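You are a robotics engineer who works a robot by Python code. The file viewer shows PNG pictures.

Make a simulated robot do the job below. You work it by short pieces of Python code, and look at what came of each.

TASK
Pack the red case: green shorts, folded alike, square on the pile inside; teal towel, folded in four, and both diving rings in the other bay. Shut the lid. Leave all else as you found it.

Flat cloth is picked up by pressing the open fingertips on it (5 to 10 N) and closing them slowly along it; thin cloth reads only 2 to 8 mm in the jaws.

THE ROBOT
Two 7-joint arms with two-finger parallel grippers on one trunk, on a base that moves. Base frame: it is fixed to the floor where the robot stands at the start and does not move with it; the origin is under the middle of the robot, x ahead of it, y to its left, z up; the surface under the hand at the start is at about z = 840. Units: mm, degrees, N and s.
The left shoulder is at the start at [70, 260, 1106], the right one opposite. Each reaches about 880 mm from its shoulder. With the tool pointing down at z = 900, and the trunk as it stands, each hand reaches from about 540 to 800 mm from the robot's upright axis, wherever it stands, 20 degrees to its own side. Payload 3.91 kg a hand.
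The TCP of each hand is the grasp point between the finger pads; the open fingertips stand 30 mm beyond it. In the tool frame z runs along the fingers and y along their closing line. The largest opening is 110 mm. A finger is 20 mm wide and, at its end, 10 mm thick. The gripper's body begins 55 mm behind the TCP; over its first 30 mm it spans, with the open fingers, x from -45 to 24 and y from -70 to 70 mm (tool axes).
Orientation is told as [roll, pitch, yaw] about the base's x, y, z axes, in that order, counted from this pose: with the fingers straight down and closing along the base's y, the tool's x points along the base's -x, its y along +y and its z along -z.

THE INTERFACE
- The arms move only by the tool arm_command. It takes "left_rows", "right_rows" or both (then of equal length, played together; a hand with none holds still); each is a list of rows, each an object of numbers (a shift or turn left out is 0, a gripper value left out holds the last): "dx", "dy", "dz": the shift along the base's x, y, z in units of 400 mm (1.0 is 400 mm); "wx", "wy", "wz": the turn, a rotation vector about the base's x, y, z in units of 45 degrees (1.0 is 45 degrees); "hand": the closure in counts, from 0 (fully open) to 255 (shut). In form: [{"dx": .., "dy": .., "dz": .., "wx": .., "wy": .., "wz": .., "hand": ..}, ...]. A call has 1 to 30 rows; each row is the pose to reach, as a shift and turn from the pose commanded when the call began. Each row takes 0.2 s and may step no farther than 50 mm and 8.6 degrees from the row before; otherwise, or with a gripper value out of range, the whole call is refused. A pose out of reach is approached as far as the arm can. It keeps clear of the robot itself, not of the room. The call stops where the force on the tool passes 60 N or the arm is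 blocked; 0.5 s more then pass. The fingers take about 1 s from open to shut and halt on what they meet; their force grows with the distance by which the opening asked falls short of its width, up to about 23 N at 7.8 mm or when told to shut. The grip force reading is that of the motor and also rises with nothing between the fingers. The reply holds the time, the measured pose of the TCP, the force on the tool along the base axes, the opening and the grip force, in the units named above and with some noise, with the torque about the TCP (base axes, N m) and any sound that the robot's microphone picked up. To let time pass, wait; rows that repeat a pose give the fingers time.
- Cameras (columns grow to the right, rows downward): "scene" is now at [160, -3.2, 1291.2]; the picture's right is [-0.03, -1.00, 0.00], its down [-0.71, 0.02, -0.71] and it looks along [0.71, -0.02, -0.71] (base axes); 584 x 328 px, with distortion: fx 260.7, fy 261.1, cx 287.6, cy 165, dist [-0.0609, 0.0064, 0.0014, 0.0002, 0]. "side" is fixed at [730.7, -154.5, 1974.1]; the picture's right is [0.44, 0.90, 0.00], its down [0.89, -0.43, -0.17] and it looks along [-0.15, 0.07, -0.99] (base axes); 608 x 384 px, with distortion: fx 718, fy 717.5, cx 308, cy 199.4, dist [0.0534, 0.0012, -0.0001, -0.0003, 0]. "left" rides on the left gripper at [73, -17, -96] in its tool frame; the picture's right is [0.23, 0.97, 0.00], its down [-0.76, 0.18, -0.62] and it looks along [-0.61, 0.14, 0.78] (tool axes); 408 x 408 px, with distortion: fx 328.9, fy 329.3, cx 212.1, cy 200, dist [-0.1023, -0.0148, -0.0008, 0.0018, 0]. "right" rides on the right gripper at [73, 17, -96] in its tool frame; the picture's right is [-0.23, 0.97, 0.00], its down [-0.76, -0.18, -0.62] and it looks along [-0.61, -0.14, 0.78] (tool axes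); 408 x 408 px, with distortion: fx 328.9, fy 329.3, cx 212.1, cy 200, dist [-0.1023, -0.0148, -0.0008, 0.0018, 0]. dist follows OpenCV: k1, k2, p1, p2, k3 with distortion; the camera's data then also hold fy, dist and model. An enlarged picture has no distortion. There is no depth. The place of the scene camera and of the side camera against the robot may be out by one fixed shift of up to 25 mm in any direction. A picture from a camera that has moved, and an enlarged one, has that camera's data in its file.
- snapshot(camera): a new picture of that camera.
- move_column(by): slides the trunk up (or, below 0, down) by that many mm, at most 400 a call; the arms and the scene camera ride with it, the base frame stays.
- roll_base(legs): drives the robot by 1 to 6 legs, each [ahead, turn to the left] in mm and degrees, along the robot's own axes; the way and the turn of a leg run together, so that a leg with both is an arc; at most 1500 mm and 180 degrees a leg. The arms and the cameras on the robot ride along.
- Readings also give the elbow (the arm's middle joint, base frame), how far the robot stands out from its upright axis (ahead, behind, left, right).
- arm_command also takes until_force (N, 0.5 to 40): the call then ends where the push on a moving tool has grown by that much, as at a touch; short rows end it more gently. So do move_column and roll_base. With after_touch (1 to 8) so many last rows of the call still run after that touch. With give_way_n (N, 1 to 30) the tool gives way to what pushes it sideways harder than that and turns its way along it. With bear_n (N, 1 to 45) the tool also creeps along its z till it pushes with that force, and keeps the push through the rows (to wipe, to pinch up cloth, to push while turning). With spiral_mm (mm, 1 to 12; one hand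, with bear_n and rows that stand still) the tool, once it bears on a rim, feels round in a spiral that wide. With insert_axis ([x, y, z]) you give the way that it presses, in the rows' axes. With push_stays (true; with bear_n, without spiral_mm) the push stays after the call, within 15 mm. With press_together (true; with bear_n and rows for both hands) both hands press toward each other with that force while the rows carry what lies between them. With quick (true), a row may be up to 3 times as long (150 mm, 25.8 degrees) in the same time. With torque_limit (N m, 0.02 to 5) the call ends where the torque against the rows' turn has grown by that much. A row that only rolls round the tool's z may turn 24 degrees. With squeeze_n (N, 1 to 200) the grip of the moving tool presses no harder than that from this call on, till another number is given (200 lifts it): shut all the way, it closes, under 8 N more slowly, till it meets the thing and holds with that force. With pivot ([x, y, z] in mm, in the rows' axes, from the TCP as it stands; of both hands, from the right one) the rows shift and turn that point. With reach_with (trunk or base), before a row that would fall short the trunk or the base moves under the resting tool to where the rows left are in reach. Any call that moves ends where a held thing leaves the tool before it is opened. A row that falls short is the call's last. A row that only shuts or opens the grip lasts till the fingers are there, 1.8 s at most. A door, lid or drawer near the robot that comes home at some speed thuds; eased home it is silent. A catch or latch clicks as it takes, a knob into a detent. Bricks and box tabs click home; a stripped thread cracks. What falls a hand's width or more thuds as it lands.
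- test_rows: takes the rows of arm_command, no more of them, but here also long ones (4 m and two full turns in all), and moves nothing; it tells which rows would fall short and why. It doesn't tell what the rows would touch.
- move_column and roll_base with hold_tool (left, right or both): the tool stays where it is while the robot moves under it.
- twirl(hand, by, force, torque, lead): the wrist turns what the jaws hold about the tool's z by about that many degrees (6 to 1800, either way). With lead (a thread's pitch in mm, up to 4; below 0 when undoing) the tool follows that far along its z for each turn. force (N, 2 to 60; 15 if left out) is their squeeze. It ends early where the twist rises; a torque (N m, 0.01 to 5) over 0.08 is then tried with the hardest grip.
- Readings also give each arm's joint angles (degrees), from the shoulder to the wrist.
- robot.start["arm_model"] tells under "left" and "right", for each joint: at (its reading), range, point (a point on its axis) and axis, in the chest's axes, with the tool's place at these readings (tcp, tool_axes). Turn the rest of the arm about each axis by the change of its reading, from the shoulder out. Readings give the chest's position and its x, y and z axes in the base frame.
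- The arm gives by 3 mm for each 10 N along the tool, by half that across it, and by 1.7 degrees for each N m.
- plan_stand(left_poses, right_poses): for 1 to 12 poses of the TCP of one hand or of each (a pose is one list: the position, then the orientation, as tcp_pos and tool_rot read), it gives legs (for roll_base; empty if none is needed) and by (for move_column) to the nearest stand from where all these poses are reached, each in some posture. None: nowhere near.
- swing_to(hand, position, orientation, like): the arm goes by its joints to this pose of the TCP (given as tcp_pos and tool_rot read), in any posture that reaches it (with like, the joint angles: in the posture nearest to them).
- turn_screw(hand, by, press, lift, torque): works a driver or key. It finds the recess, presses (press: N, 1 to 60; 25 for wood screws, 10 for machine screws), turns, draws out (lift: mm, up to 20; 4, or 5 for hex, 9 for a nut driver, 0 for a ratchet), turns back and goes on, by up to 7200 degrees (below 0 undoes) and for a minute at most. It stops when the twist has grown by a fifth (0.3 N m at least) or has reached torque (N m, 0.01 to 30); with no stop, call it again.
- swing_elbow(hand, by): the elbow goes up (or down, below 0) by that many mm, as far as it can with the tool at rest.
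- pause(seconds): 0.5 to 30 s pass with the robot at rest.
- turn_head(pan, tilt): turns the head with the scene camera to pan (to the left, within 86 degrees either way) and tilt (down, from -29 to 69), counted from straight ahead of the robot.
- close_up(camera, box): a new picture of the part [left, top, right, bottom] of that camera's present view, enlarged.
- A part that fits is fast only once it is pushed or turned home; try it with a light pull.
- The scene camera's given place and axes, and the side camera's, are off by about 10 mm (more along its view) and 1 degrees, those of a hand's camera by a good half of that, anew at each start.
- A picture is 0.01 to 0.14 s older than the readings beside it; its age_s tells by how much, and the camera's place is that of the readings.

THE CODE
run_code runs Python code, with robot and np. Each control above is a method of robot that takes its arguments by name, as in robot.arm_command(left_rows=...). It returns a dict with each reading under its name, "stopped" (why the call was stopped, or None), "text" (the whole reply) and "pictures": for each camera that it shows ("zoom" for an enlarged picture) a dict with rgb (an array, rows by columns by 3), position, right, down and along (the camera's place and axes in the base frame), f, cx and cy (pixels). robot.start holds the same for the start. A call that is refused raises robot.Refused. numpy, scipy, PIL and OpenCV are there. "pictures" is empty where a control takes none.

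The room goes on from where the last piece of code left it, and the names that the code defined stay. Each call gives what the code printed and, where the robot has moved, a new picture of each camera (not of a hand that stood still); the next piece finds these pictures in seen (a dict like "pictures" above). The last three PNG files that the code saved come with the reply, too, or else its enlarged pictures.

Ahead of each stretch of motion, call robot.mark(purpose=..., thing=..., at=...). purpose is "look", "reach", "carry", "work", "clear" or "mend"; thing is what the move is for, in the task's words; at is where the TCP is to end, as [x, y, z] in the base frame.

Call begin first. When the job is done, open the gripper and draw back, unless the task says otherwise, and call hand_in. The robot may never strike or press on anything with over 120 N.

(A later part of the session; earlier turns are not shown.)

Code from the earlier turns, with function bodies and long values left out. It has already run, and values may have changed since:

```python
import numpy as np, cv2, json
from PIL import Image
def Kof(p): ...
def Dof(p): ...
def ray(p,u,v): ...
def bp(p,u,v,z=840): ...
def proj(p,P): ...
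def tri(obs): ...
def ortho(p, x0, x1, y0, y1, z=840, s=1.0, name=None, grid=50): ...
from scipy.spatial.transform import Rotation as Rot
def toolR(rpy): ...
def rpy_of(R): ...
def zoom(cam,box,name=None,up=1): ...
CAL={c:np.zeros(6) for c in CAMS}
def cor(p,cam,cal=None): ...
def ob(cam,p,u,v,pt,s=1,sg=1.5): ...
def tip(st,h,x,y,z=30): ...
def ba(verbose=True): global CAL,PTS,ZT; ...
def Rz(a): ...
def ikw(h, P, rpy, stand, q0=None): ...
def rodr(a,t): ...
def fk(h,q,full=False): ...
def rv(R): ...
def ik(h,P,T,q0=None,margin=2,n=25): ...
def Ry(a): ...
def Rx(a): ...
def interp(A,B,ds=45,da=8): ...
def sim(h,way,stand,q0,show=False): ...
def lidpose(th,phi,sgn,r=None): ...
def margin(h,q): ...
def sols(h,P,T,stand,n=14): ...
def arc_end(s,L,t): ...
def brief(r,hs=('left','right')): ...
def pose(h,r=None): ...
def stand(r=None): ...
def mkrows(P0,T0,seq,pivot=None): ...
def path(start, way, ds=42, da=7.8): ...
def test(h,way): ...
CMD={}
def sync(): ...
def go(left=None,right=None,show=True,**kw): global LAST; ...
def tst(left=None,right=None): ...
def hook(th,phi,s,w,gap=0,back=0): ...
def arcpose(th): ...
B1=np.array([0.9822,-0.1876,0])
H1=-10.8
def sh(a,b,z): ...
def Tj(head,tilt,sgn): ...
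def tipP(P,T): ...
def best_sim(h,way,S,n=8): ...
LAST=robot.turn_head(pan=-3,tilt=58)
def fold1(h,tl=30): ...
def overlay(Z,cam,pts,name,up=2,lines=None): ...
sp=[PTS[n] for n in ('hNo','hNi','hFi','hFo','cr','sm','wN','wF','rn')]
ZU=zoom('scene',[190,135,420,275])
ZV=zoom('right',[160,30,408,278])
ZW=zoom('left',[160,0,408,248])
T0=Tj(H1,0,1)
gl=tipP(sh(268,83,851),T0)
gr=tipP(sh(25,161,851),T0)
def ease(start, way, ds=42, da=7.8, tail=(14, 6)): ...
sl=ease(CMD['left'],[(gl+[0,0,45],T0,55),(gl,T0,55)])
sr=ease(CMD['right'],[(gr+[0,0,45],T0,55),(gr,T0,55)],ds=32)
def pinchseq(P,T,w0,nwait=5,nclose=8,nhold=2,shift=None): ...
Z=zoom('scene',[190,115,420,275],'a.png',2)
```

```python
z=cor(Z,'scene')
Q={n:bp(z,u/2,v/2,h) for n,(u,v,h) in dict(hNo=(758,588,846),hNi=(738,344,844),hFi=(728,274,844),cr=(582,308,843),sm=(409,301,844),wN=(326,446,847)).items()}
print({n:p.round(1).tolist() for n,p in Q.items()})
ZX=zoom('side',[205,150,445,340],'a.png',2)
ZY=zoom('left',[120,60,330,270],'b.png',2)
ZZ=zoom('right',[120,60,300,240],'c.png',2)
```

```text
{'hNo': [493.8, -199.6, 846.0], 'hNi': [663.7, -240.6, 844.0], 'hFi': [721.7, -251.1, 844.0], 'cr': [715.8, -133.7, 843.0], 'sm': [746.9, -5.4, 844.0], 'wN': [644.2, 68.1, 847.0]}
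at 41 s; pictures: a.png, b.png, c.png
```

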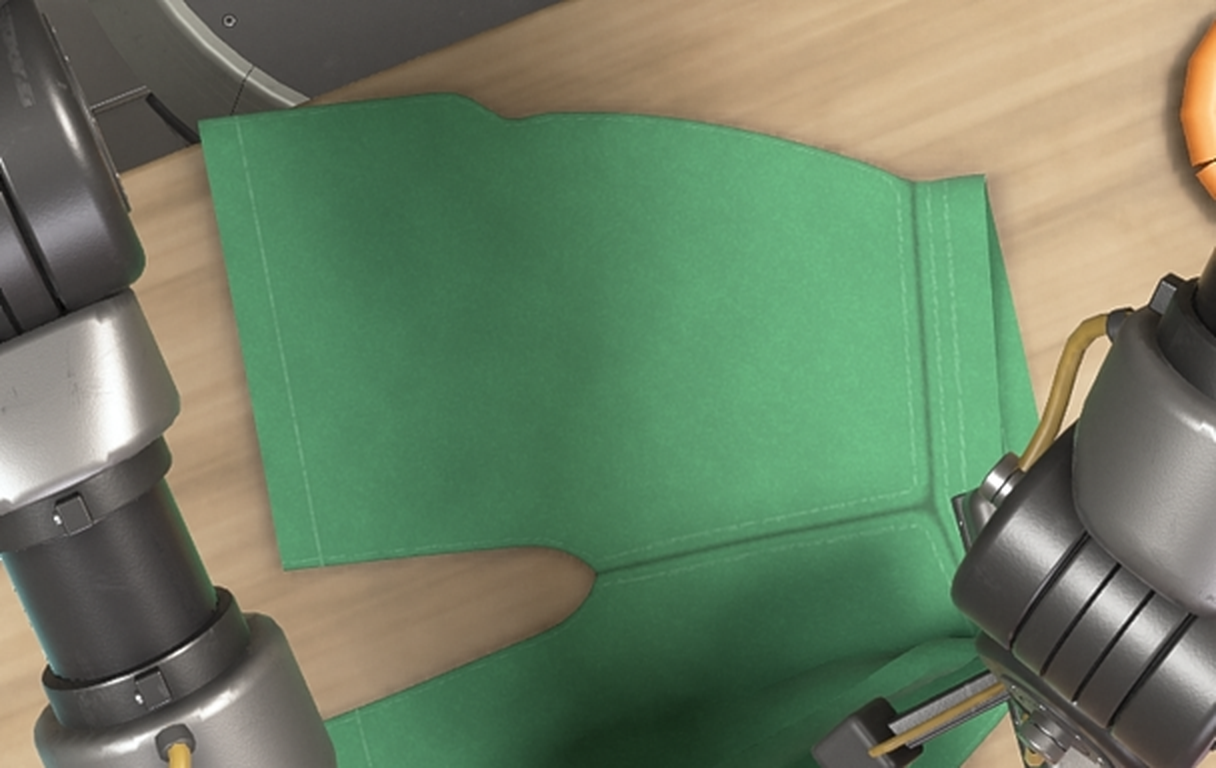

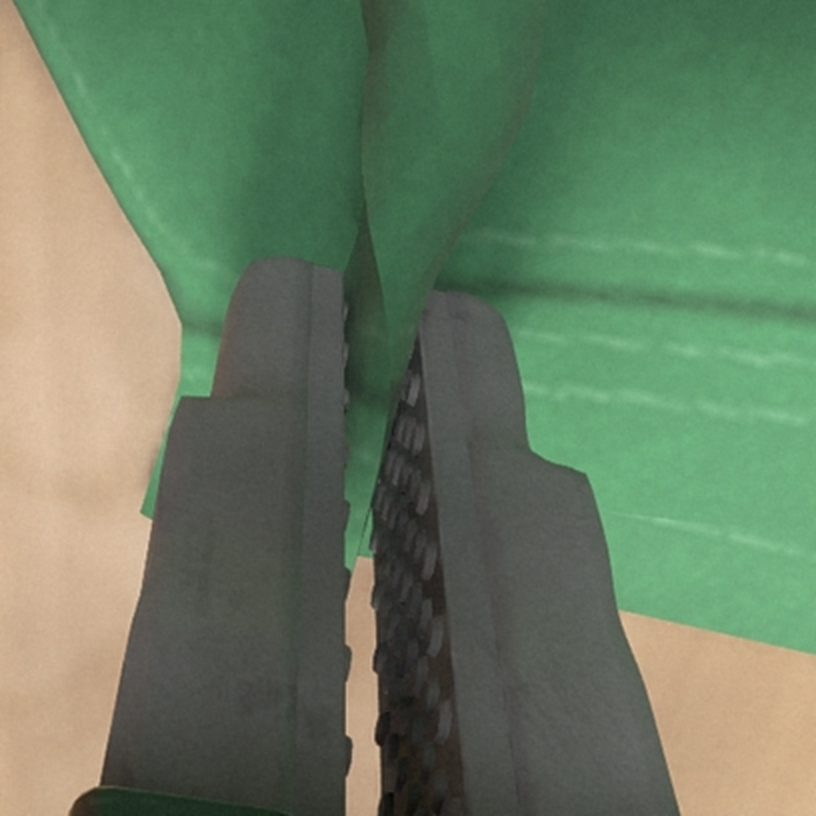

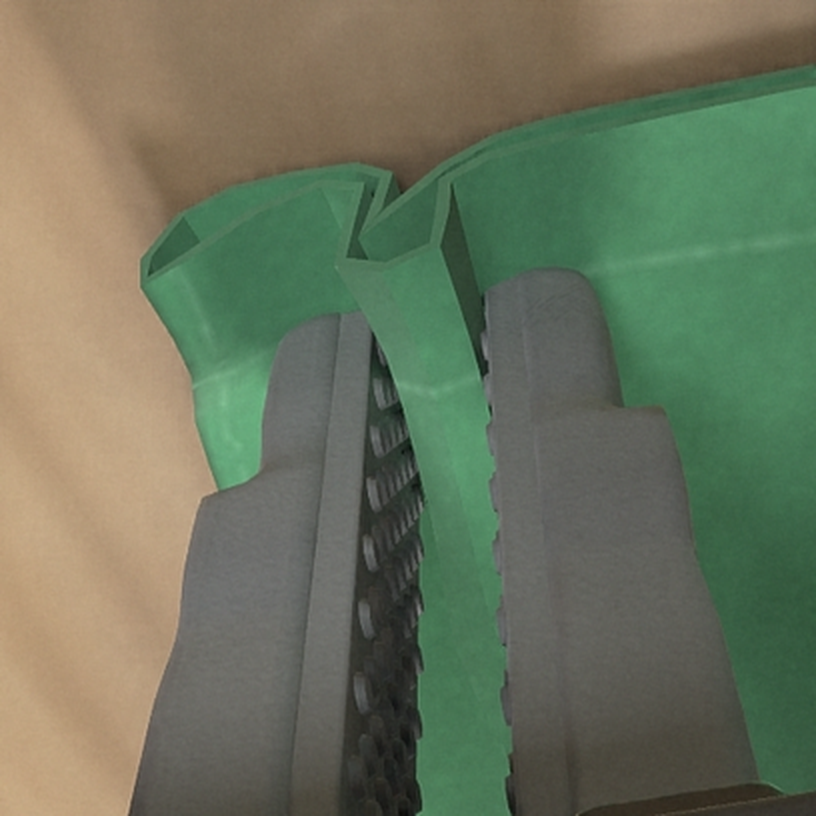

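```python
H1=-13.6;B1=Rz(H1)@np.array([1.,0,0]);A1=Rz(H1)@np.array([0,1.,0]);O1=np.array([689,-246.7,0])
def ab(P): d=np.array(P)-O1;return d@A1,d@B1
def foldarc(h,a1,b1,zend,tl,n=14,hf=0.86,head=None,sgn=1):
    P,T=CMD[h];tp=P+30*T[:,2];a0,b0=ab(tp);z0=tp[2];out=[]
    Te=Tj(H1 if head is None else head,tl,sgn);w=rv(Te@T.T)
    for k in range(1,n+1):
        u=k/n;f=0.5*u+0.5*(0.5-0.5*np.cos(np.pi*u))
        b=(b0+b1)/2+(b0-b1)/2*np.cos(np.pi*f);z=z0+(zend-z0)*f+hf*(b0-b1)/2*np.sin(np.pi*f)
        Tk=Rot.from_rotvec(w*f).as_matrix()@T
        out.append((tipP(sh(a0+(a1-a0)*f,b,z),Tk),Tk,0))
    return out
sl=foldarc('left',268,-54,866,32,hf=0.75);sr=foldarc('right',25,-132,864,32,hf=0.8)
print(tst(left=sl,right=sr))
robot.mark(purpose='work',thing='green shorts, leg onto leg',at=sr[-1][0].round().tolist())
go(left=sl,right=sr)
Z=zoom('scene',[190,150,420,310],'a.png',2)
```

```text
every row is in reach
t=44.2 stopped=None base=[229.6, 20.0, -8.1] chestz=1416.3
 left p=[684.2, 30.7, 888.2] r=[-31.7, 0.1, 76.7] F=[-1.9, -3.2, 0.0] M=[0.01, 0.06, -0.1] open=5.6 gf=17.0 q=[68, 6, -127, 97, -48, -58, -98]
 right p=[551.1, -187.7, 885.9] r=[-31.7, -0.2, 76.2] F=[2.4, 3.1, 0.3] M=[0.02, 0.03, -0.03] open=9.1 gf=21.5 q=[40, 30, -98, 115, -48, -84, 60]
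 left joints allow a turn about the tool's z of: [90.0, -360.0] | right joints allow a turn about the tool's z of: [210.0, -260.0]
at 44 s; pictures: scene, right, left, side, a.png
```

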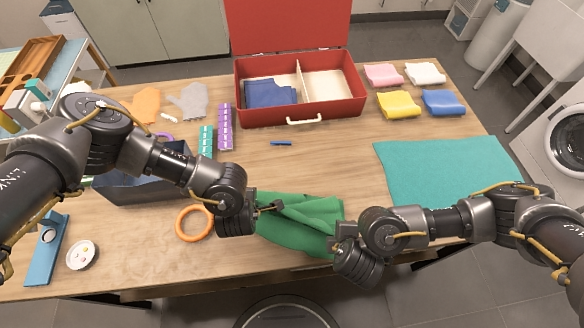

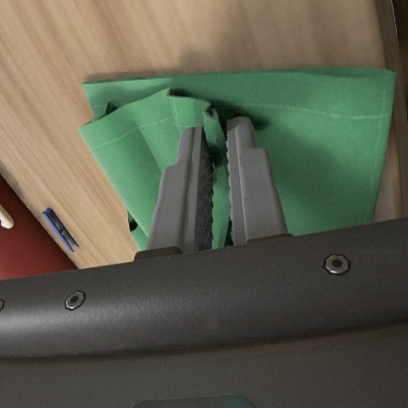

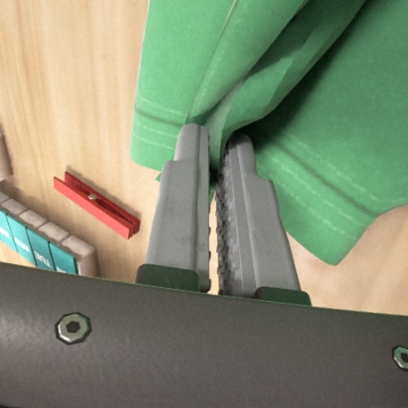

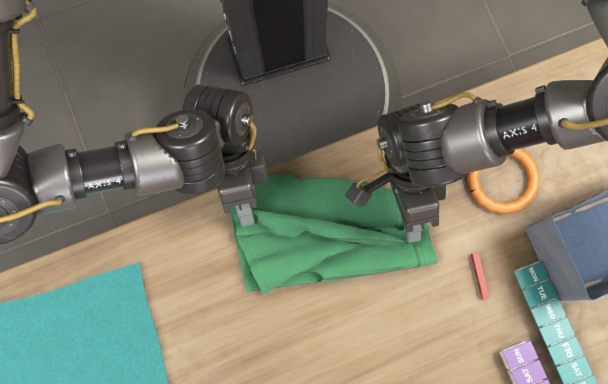

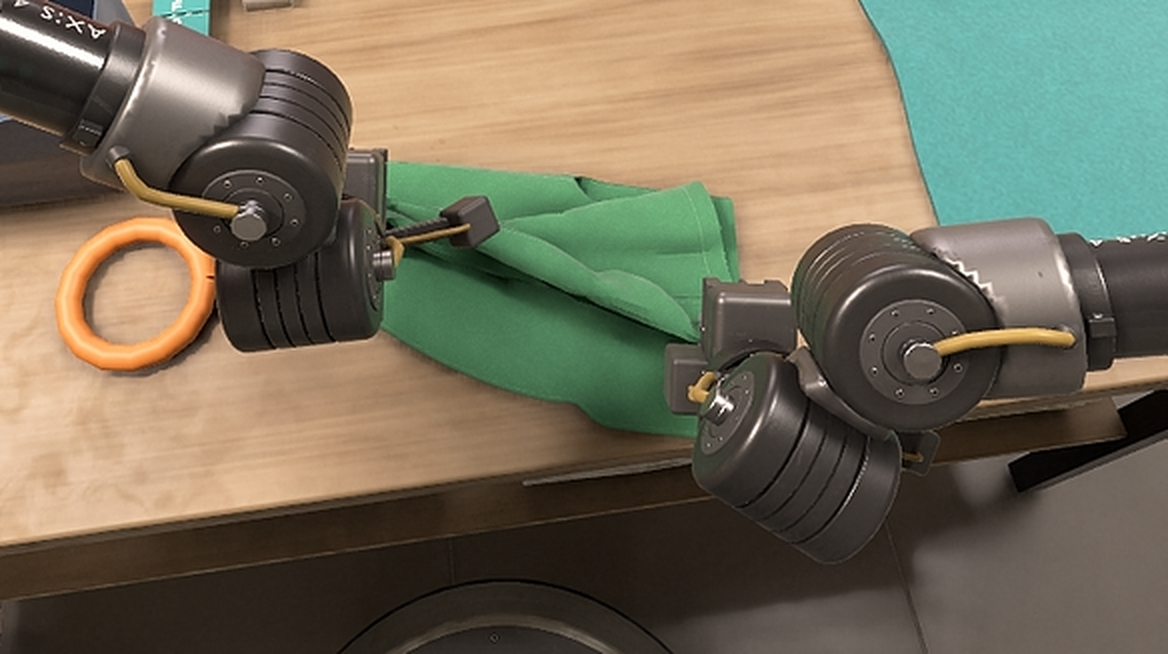

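```python
ZX=zoom('side',[215,160,455,310],'a.png',2)
ZY=zoom('left',[100,0,408,300],'b.png',2)
ZZ=zoom('right',[60,40,300,280],'c.png',2)
```

```text
at 44 s; pictures: a.png, b.png, c.png
```

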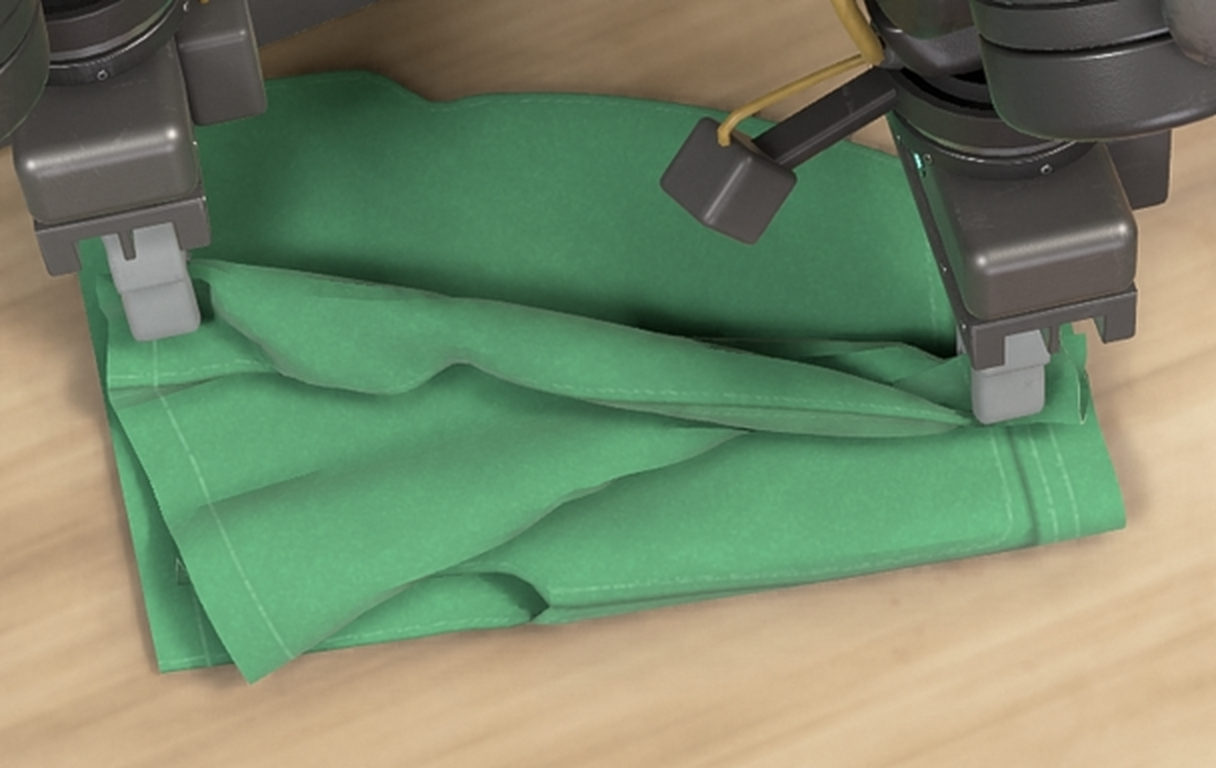

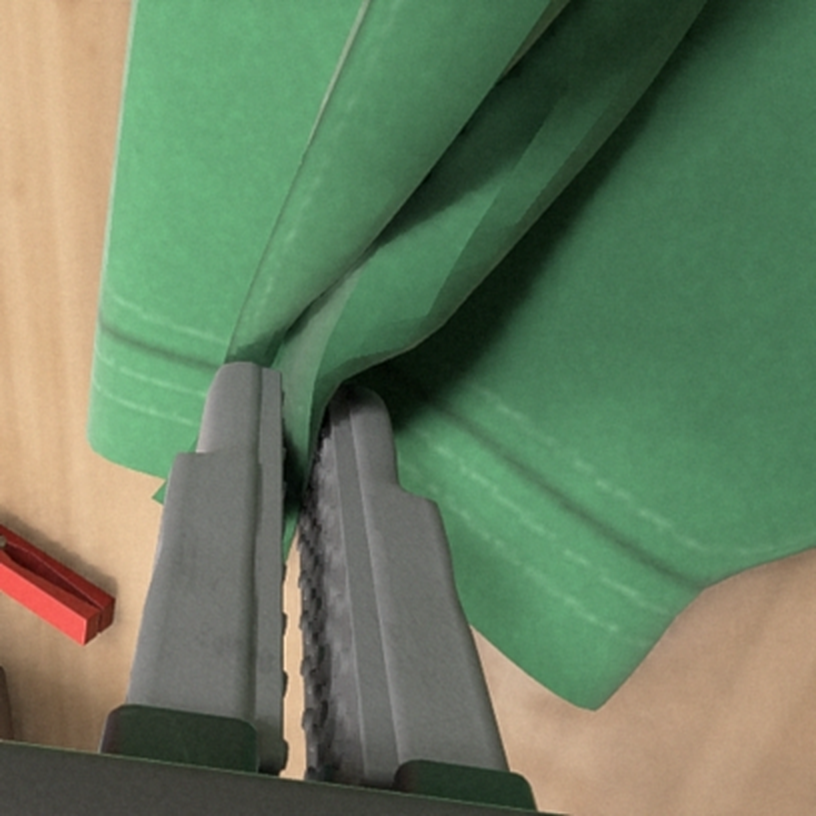

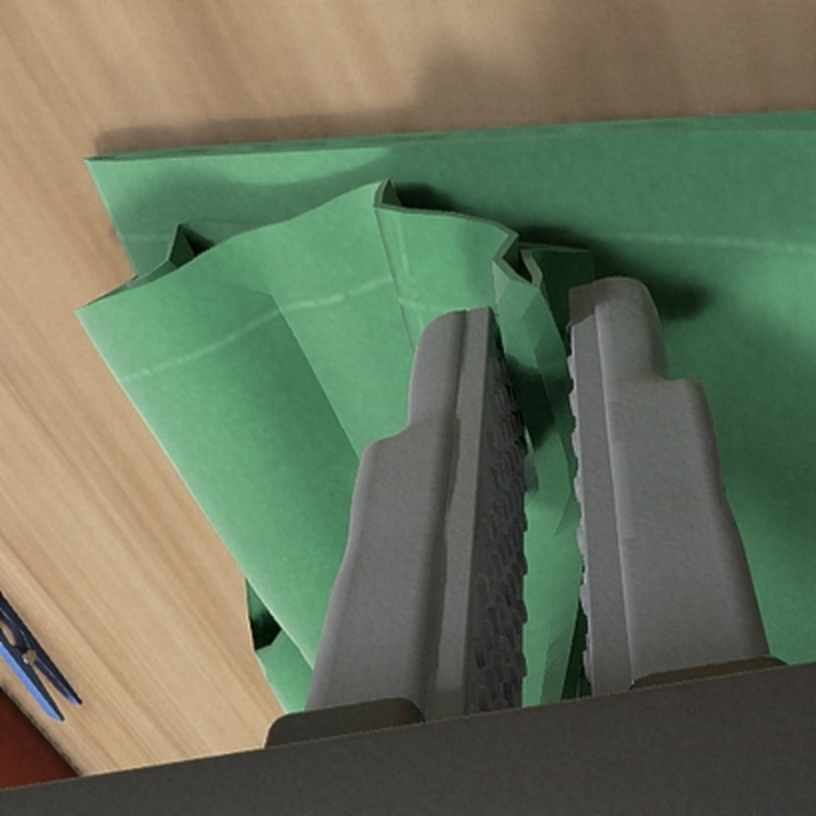

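```python
def lerp_pose(A,B,n,w0=None,w1=None):
    w=rv(B[1]@A[1].T)
    return [(A[0]+(np.array(B[0])-A[0])*k/n,Rot.from_rotvec(w*k/n).as_matrix()@A[1],None if w1 is None else w0+(w1-w0)*k/n) for k in range(1,n+1)]
T1=Tj(H1,8,1)
sl=lerp_pose(CMD['left'],(tipP(sh(266,-58,874),T1),T1),6,12,70)
sr=lerp_pose(CMD['right'],(tipP(sh(27,-134,874),T1),T1),6,12,70)
robot.mark(purpose='clear',thing='green shorts',at=sr[-1][0].round().tolist())
go(left=sl+sl[-1:],right=sr+sr[-1:])
ZX=zoom('side',[215,160,455,310],'a.png',2)
ZY=zoom('left',[60,0,408,300],'b.png',2)
ZZ=zoom('right',[60,20,360,280],'c.png',2)
```

```text
t=46.9 stopped=None base=[229.7, 20.0, -8.1] chestz=1416.4
 left p=[691.8, 27.3, 900.5] r=[-8.1, 0.1, 76.6] F=[0.0, 0.0, -0.2] M=[0.01, -0.01, -0.02] open=70.0 gf=0.0 q=[72, 6, -119, 89, -56, -25, -104]
 right p=[560.9, -189.3, 899.6] r=[-7.9, 0.2, 76.4] F=[0.2, -0.2, 0.2] M=[0.02, 0.02, -0.01] open=69.6 gf=0.0 q=[-9, -3, -7, 113, -36, -99, -42]
 left joints allow a turn about the tool's z of: [80.0, -290.0] | right joints allow a turn about the tool's z of: [250.0, -80.0]
at 47 s; pictures: scene, right, left, side, a.png, b.png, c.png
```

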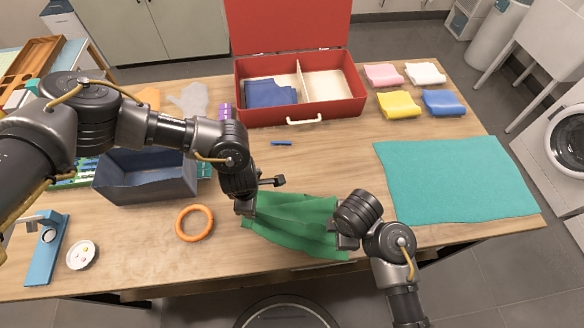

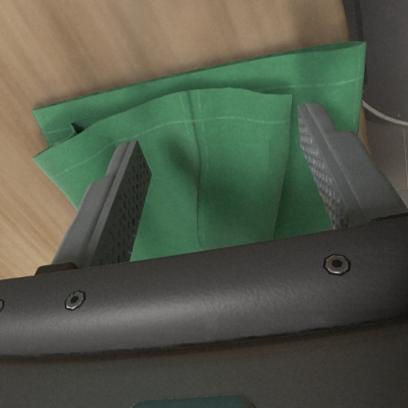

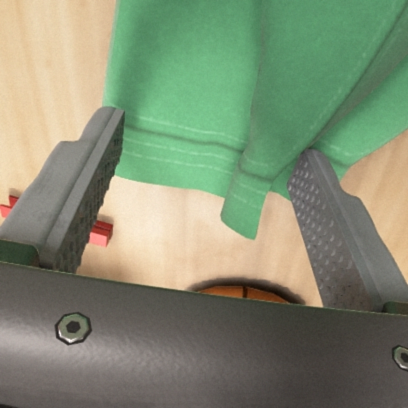

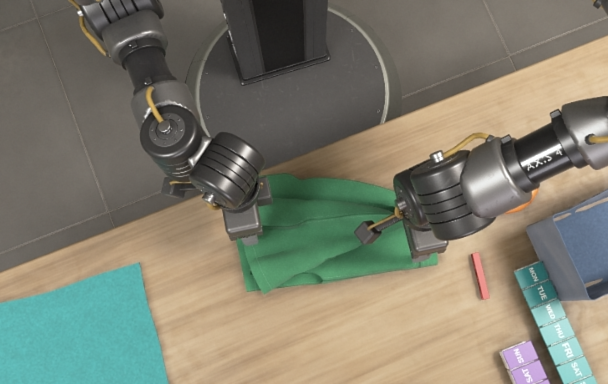

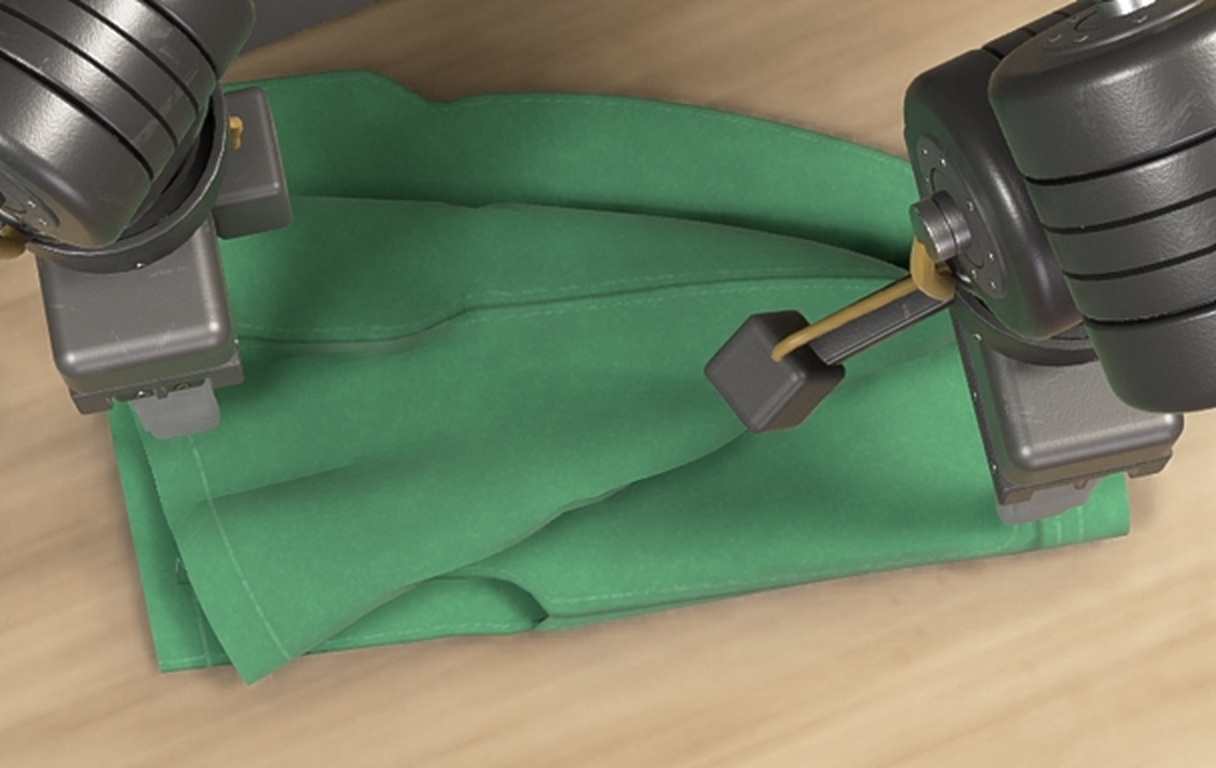

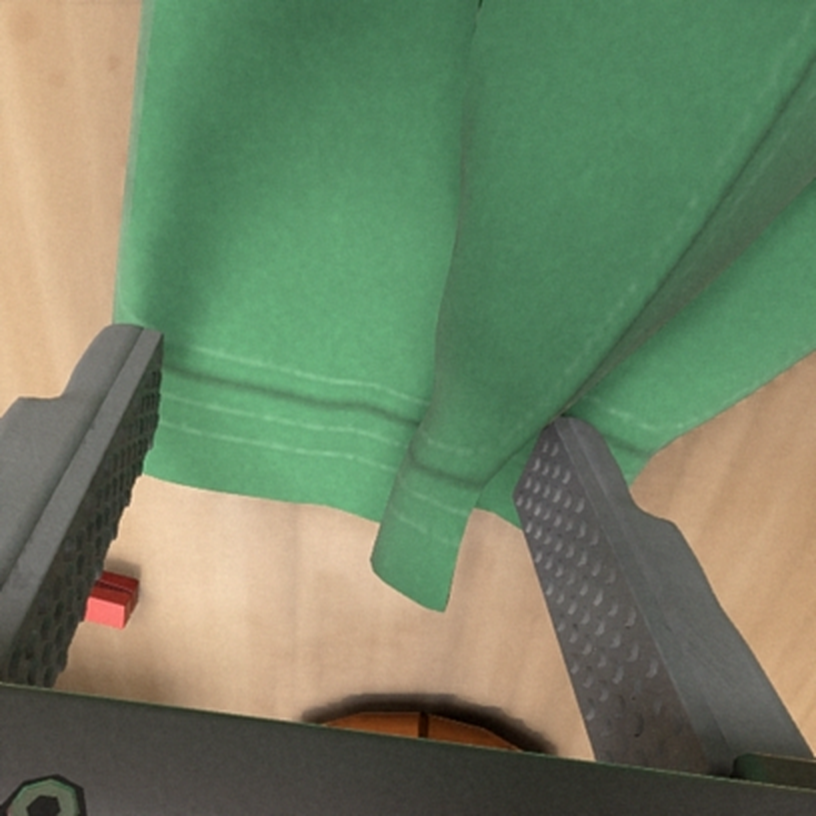

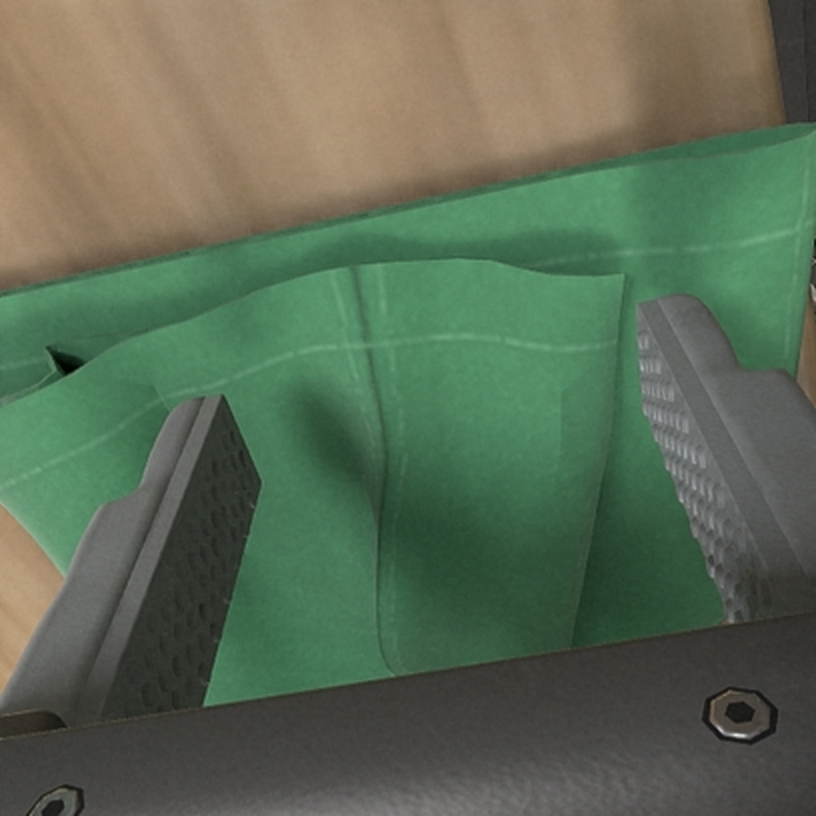

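```python
def abz(P): a,b=ab(P);return [round(float(a),1),round(float(b),1),round(float(P[2]),1)]
def shortho(p,a0,a1,b0,b1,z,s,name):
    # top view in the shorts' frame: up=+b, left=+a
    R=Rz(H1);q=dict(p);q['position']=R.T@(np.array(p['position'])-O1)
    for k_ in('right','down','along'): q[k_]=R.T@np.array(p[k_])
    return ortho(q,b0,b1,a0,a1,z=z,s=s,name=name,grid=25)
zx=cor(ZX,'side');zy=cor(ZY,'left');zz=cor(ZZ,'right')
shortho(zx,-30,330,-220,30,852,3.2,'a.png')
for z_ in (848,855,862,870):
    print(z_,'R seam',[abz(bp(zz,u/2,v/2,z_)) for u,v in [(355,266),(368,345),(385,480),(378,620),(623,275)]])
for z_ in (848,855,862,870):
    print(z_,'L',[abz(bp(zy,u/2,v/2,z_)) for u,v in [(445,610),(372,565),(480,485),(415,455),(560,410),(700,250),(810,120)]])
ZS_=zoom('scene',[225,175,365,275],'b.png',2)
shortho(cor(ZS_,'scene'),-30,330,-220,30,852,3.2,'c.png')
```

```text
848 R seam [[8.3, -121.1, 848.0], [24.0, -119.2, 848.0], [56.0, -114.1, 848.0], [98.5, -100.9, 848.0], [18.5, -168.2, 848.0]]
855 R seam [[5.8, -123.2, 855.0], [20.8, -121.4, 855.0], [51.3, -116.6, 855.0], [91.8, -104.0, 855.0], [15.5, -168.2, 855.0]]
862 R seam [[3.4, -125.4, 862.0], [17.6, -123.7, 862.0], [46.6, -119.1, 862.0], [85.0, -107.2, 862.0], [12.6, -168.1, 862.0]]
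870 R seam [[0.5, -127.9, 870.0], [13.9, -126.3, 870.0], [41.2, -122.0, 870.0], [77.3, -110.7, 870.0], [9.2, -168.0, 870.0]]
848 L [[327.4, -93.5, 848.0], [318.9, -71.0, 848.0], [287.1, -88.8, 848.0], [284.1, -72.2, 848.0], [264.0, -98.3, 848.0], [227.0, -109.0, 848.0], [204.2, -115.0, 848.0]]
855 L [[321.2, -91.6, 855.0], [313.1, -70.3, 855.0], [282.9, -87.1, 855.0], [280.0, -71.4, 855.0], [260.9, -96.2, 855.0], [225.8, -106.3, 855.0], [204.2, -112.1, 855.0]]
862 L [[314.9, -89.7, 862.0], [307.3, -69.5, 862.0], [278.6, -85.5, 862.0], [275.9, -70.6, 862.0], [257.8, -94.0, 862.0], [224.6, -103.6, 862.0], [204.1, -109.1, 862.0]]
870 L [[307.7, -87.5, 870.0], [300.6, -68.6, 870.0], [273.8, -83.6, 870.0], [271.2, -69.6, 870.0], [254.3, -91.6, 870.0], [223.2, -100.6, 870.0], [204.0, -105.7, 870.0]]
at 47 s; pictures: a.png, b.png, c.png
```

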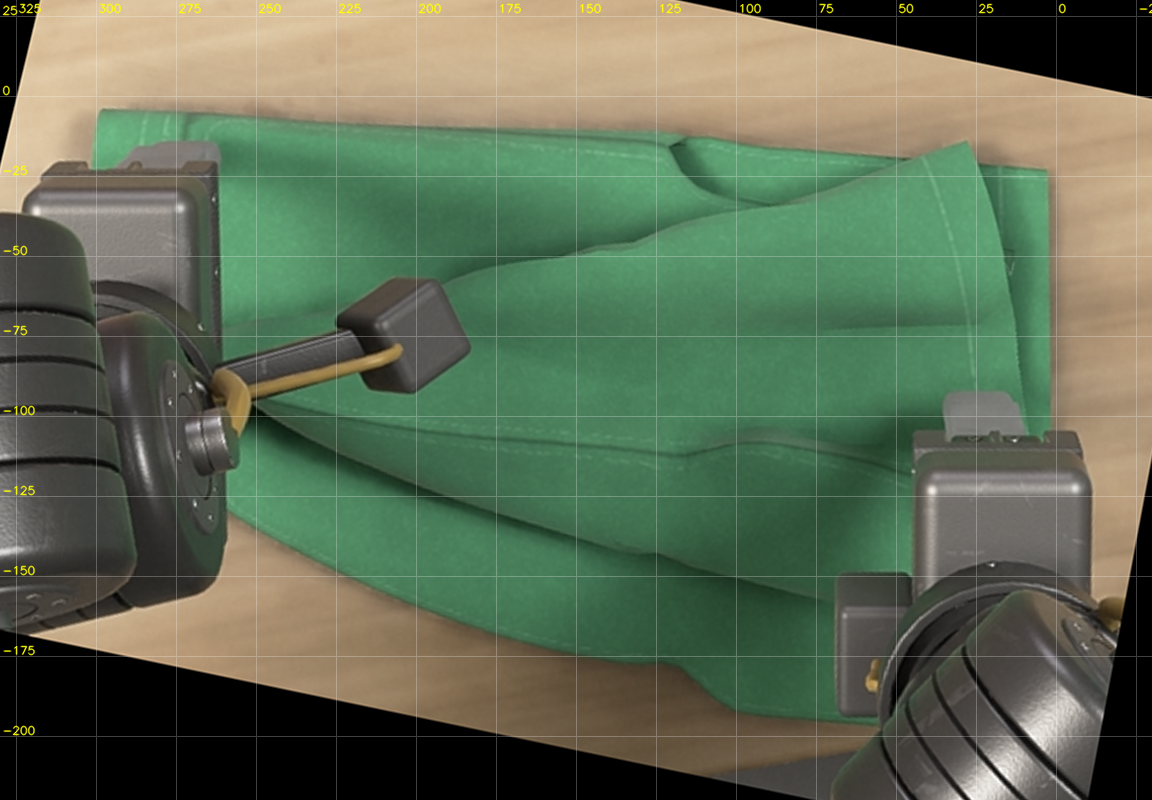

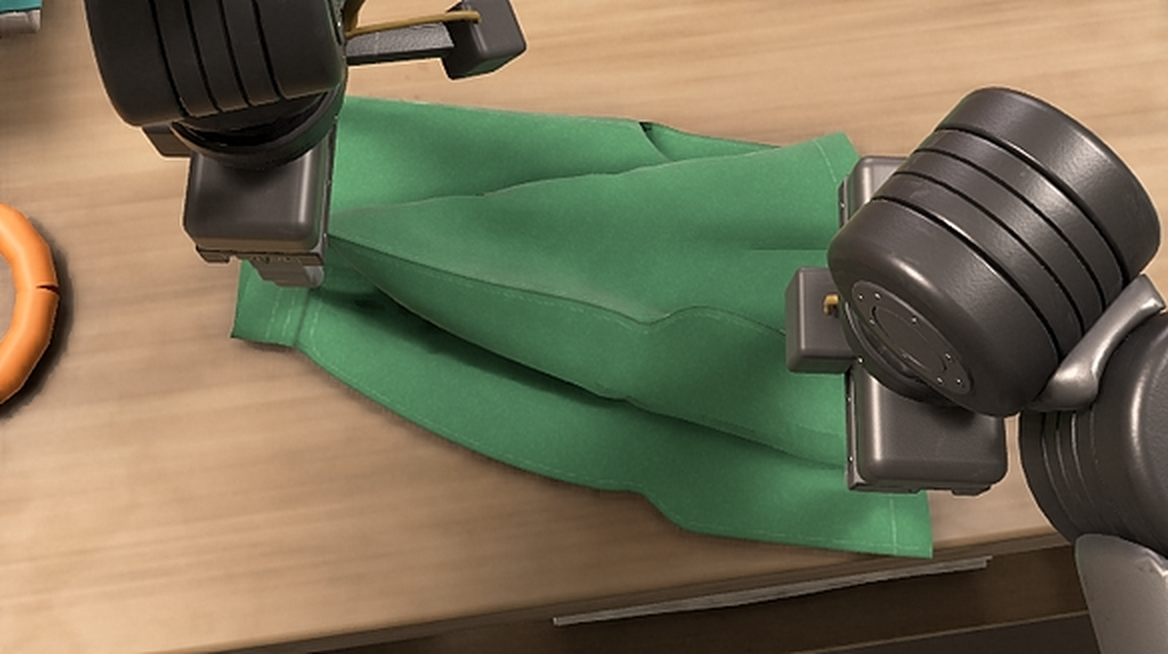

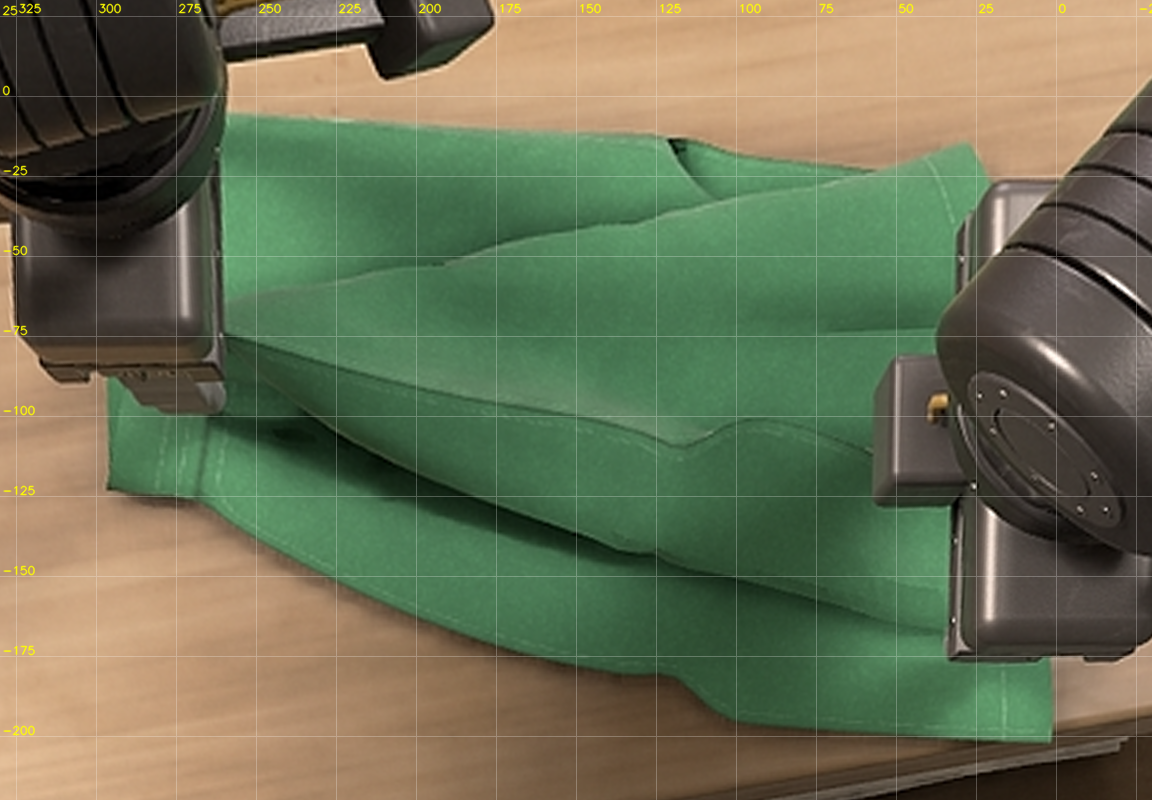

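```python
T0=Tj(H1,0,1);T5=Tj(H1,5,1)
pl=tipP(sh(266,-84,869),T5)
pr1=tipP(sh(38,-120,872),T5);pr2=tipP(sh(38,-120,849.5),T5)
sr=lerp_pose(CMD['right'],(pr1,T5),3,70,32)+lerp_pose((pr1,T5),(pr2,T5),4,32,32)+pinchseq(pr2,T5,32,1,6,2)
sl=[(CMD['left'][0],CMD['left'][1],70)]*5+lerp_pose(CMD['left'],(pl,T5),9,70,0)+[(pl,T5,0)]*2
print(tst(left=sl,right=sr))
robot.mark(purpose='mend',thing='side seam of the green shorts',at=pr2.round().tolist())
go(left=sl,right=sr)
ZX=zoom('side',[215,160,455,310],'a.png',2)
ZY=zoom('left',[90,40,350,300],'b.png',2)
ZZ=zoom('right',[90,30,330,270],'c.png',2)
```

```text
every row is in reach
t=50.2 stopped=None base=[229.7, 20.0, -8.1] chestz=1416.4
 left p=[668.4, 33.4, 895.0] r=[-5.1, -0.1, 76.6] F=[0.3, 0.0, -0.1] M=[0.02, 0.03, -0.01] open=3.1 gf=22.6 q=[71, 6, -119, 90, -58, -24, -102]
 right p=[578.7, -181.6, 876.5] r=[-4.6, 0.0, 76.4] F=[0.2, 0.1, 0.6] M=[-0.01, 0.05, 0.0] open=2.1 gf=23.1 q=[-5, -3, -8, 105, -36, -98, -42]
 left joints allow a turn about the tool's z of: [80.0, -290.0] | right joints allow a turn about the tool's z of: [270.0, -90.0]
at 50 s; pictures: scene, right, left, side, a.png, b.png, c.png
```

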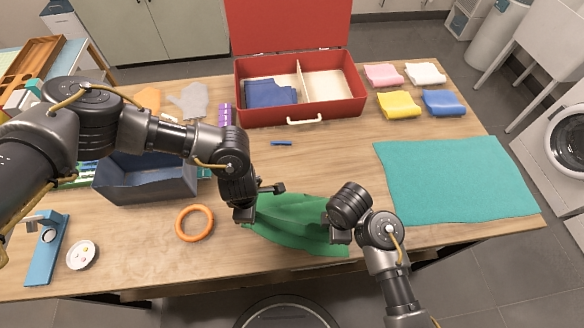

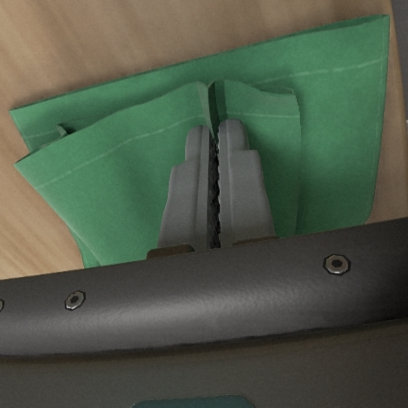

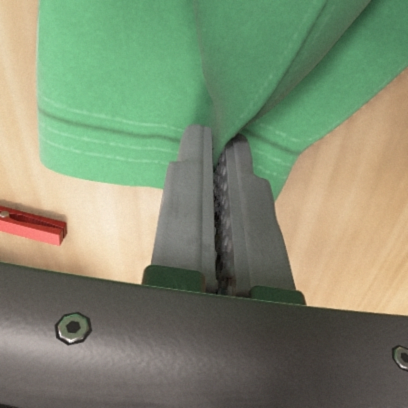

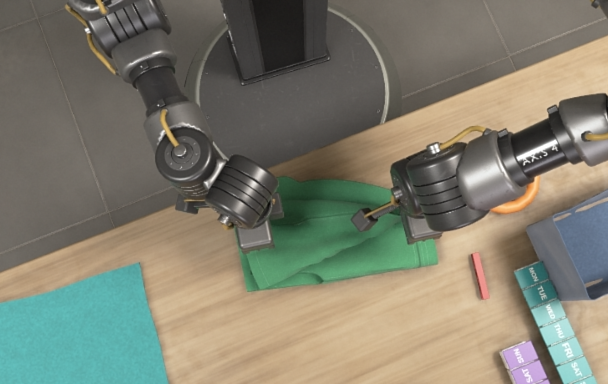

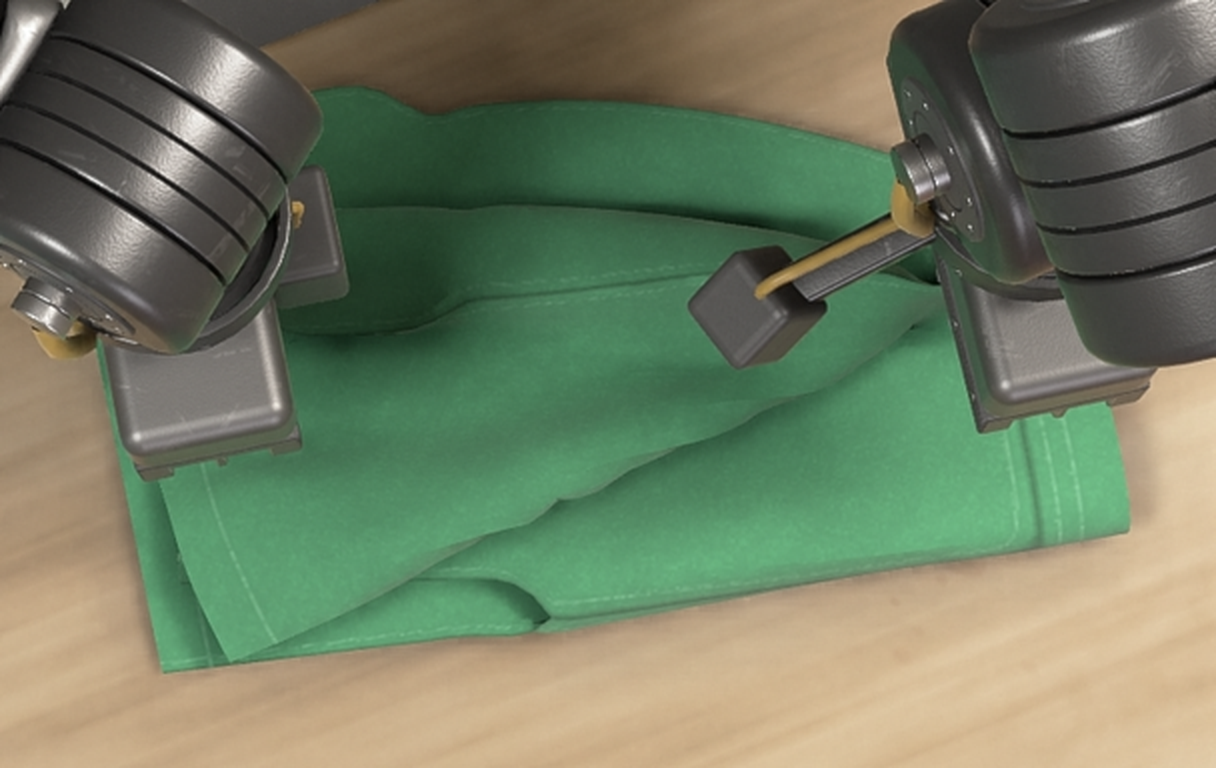

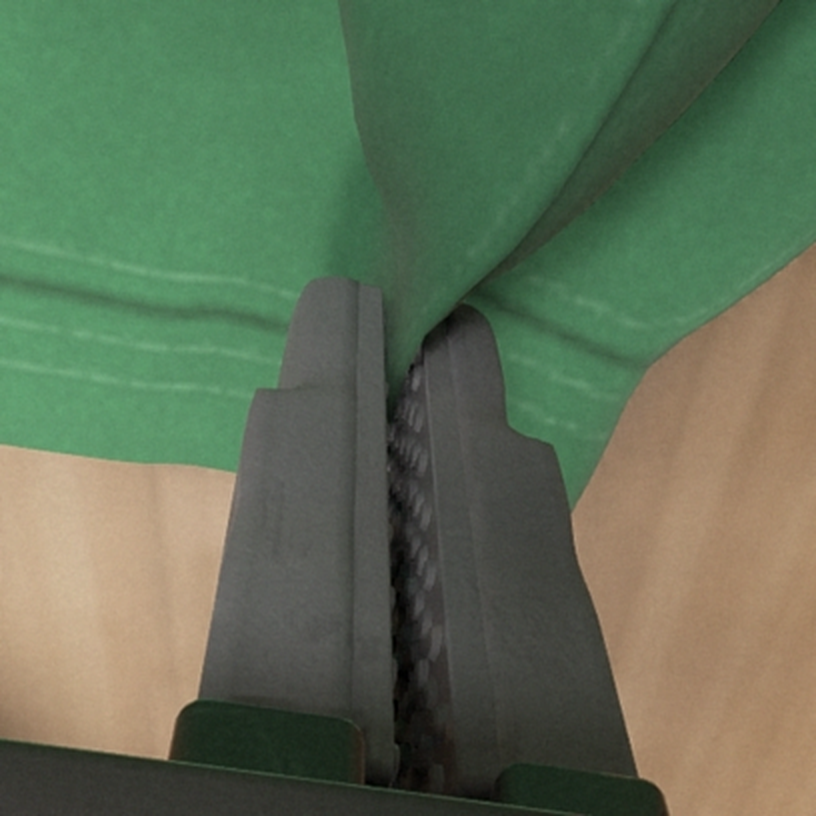

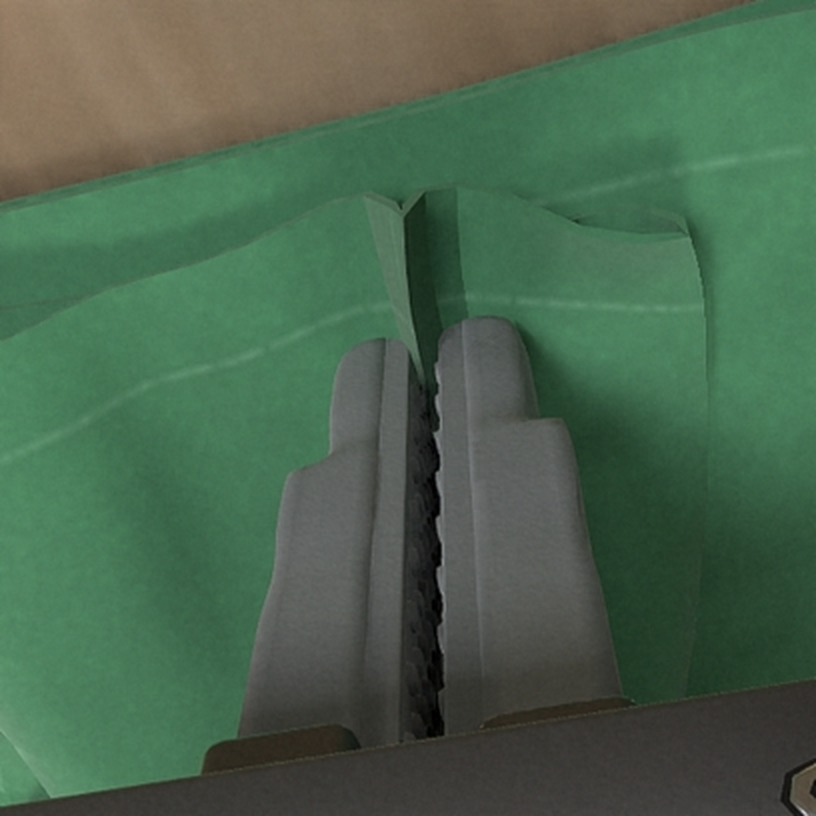

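```python
def resync(hs=('left','right')):
    for h in hs:
        P,T=pose(h);F=np.array(LAST[h+'_force']);fz=F@T[:,2]
        CMD[h]=(P-(0.3*fz*T[:,2] if abs(fz)>2.5 else 0),T)
_go=go
def go(left=None,right=None,show=True,**kw):
    r=_go(left=left,right=right,show=show,**kw);resync([h for h,s in(('left',left),('right',right)) if s]);return r
resync()
from scipy.interpolate import PchipInterpolator
def spl(h,pts,n,w=0,frame=None):
    # pts: (tip position, T); smooth path by row index, starting from the present pose
    P,T=CMD[h];tp=[P+30*T[:,2]]+[np.array(p[0],float) for p in pts];Ts=[T]+[p[1] for p in pts]
    k=np.arange(len(tp));f=PchipInterpolator(k,np.array(tp));out=[]
    for u in np.linspace(0,k[-1],n+1)[1:]:
        i=min(int(u),len(tp)-2);Tk=Rot.from_rotvec(rv(Ts[i+1]@Ts[i].T)*(u-i)).as_matrix()@Ts[i]
        out.append((tipP(f(u),Tk),Tk,w))
    return out
sl=spl('left',[(sh(266,-72,892),T5),(sh(266,-50,918),T5),(sh(266,-24,935),T5)],9)
sr=spl('right',[(sh(39,-95,905),T5),(sh(39,-58,970),T5),(sh(39,-22,1012),T5)],9)
print(tst(left=sl,right=sr))
robot.mark(purpose='mend',thing='upper leg of the green shorts',at=sr[-1][0].round().tolist())
go(left=sl+sl[-1:],right=sr+sr[-1:])
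ZX=zoom('side',[215,160,455,310],'a.png',2)
ZS_=zoom('scene',[225,145,385,275],'b.png',2)
```

```text
right hand would fall short: row 6, 7, 8, 9 (row 6: joint 6 at its end (1 is at the shoulder); short by 21.0 mm and 0.0 degrees; another posture of the arm reaches the last pose; with reach_with the robot looks for a place from which the rows are in reach)
  ! left off 31.0 0.4
  ! right off 76.6 0.1
t=51.9 stopped=None base=[229.7, 20.0, -8.1] chestz=1416.9
 left p=[700.1, 23.9, 948.3] r=[-4.6, 0.0, 76.5] F=[-0.4, 0.0, -0.4] M=[-0.03, -0.06, 0.0] open=3.1 gf=22.8 q=[78, 6, -116, 91, -62, -18, -101]
 right p=[628.5, -192.0, 981.5] r=[-5.1, -0.1, 76.4] F=[-0.1, 0.3, -0.4] M=[-0.04, 0.0, 0.0] open=2.1 gf=23.0 q=[6, 0, -19, 114, 0, -115, -66]
 right hand out of reach, approached as far as the arm can: row 6 (row 6: joint 6 at its end (1 is at the shoulder); short by 21.0 mm and 0.0 degrees) | left joints allow a turn about the tool's z of: [80.0, -280.0] | right joints allow a turn about the tool's z of: [10.0, -110.0]
at 52 s; pictures: scene, right, left, side, a.png, b.png
```

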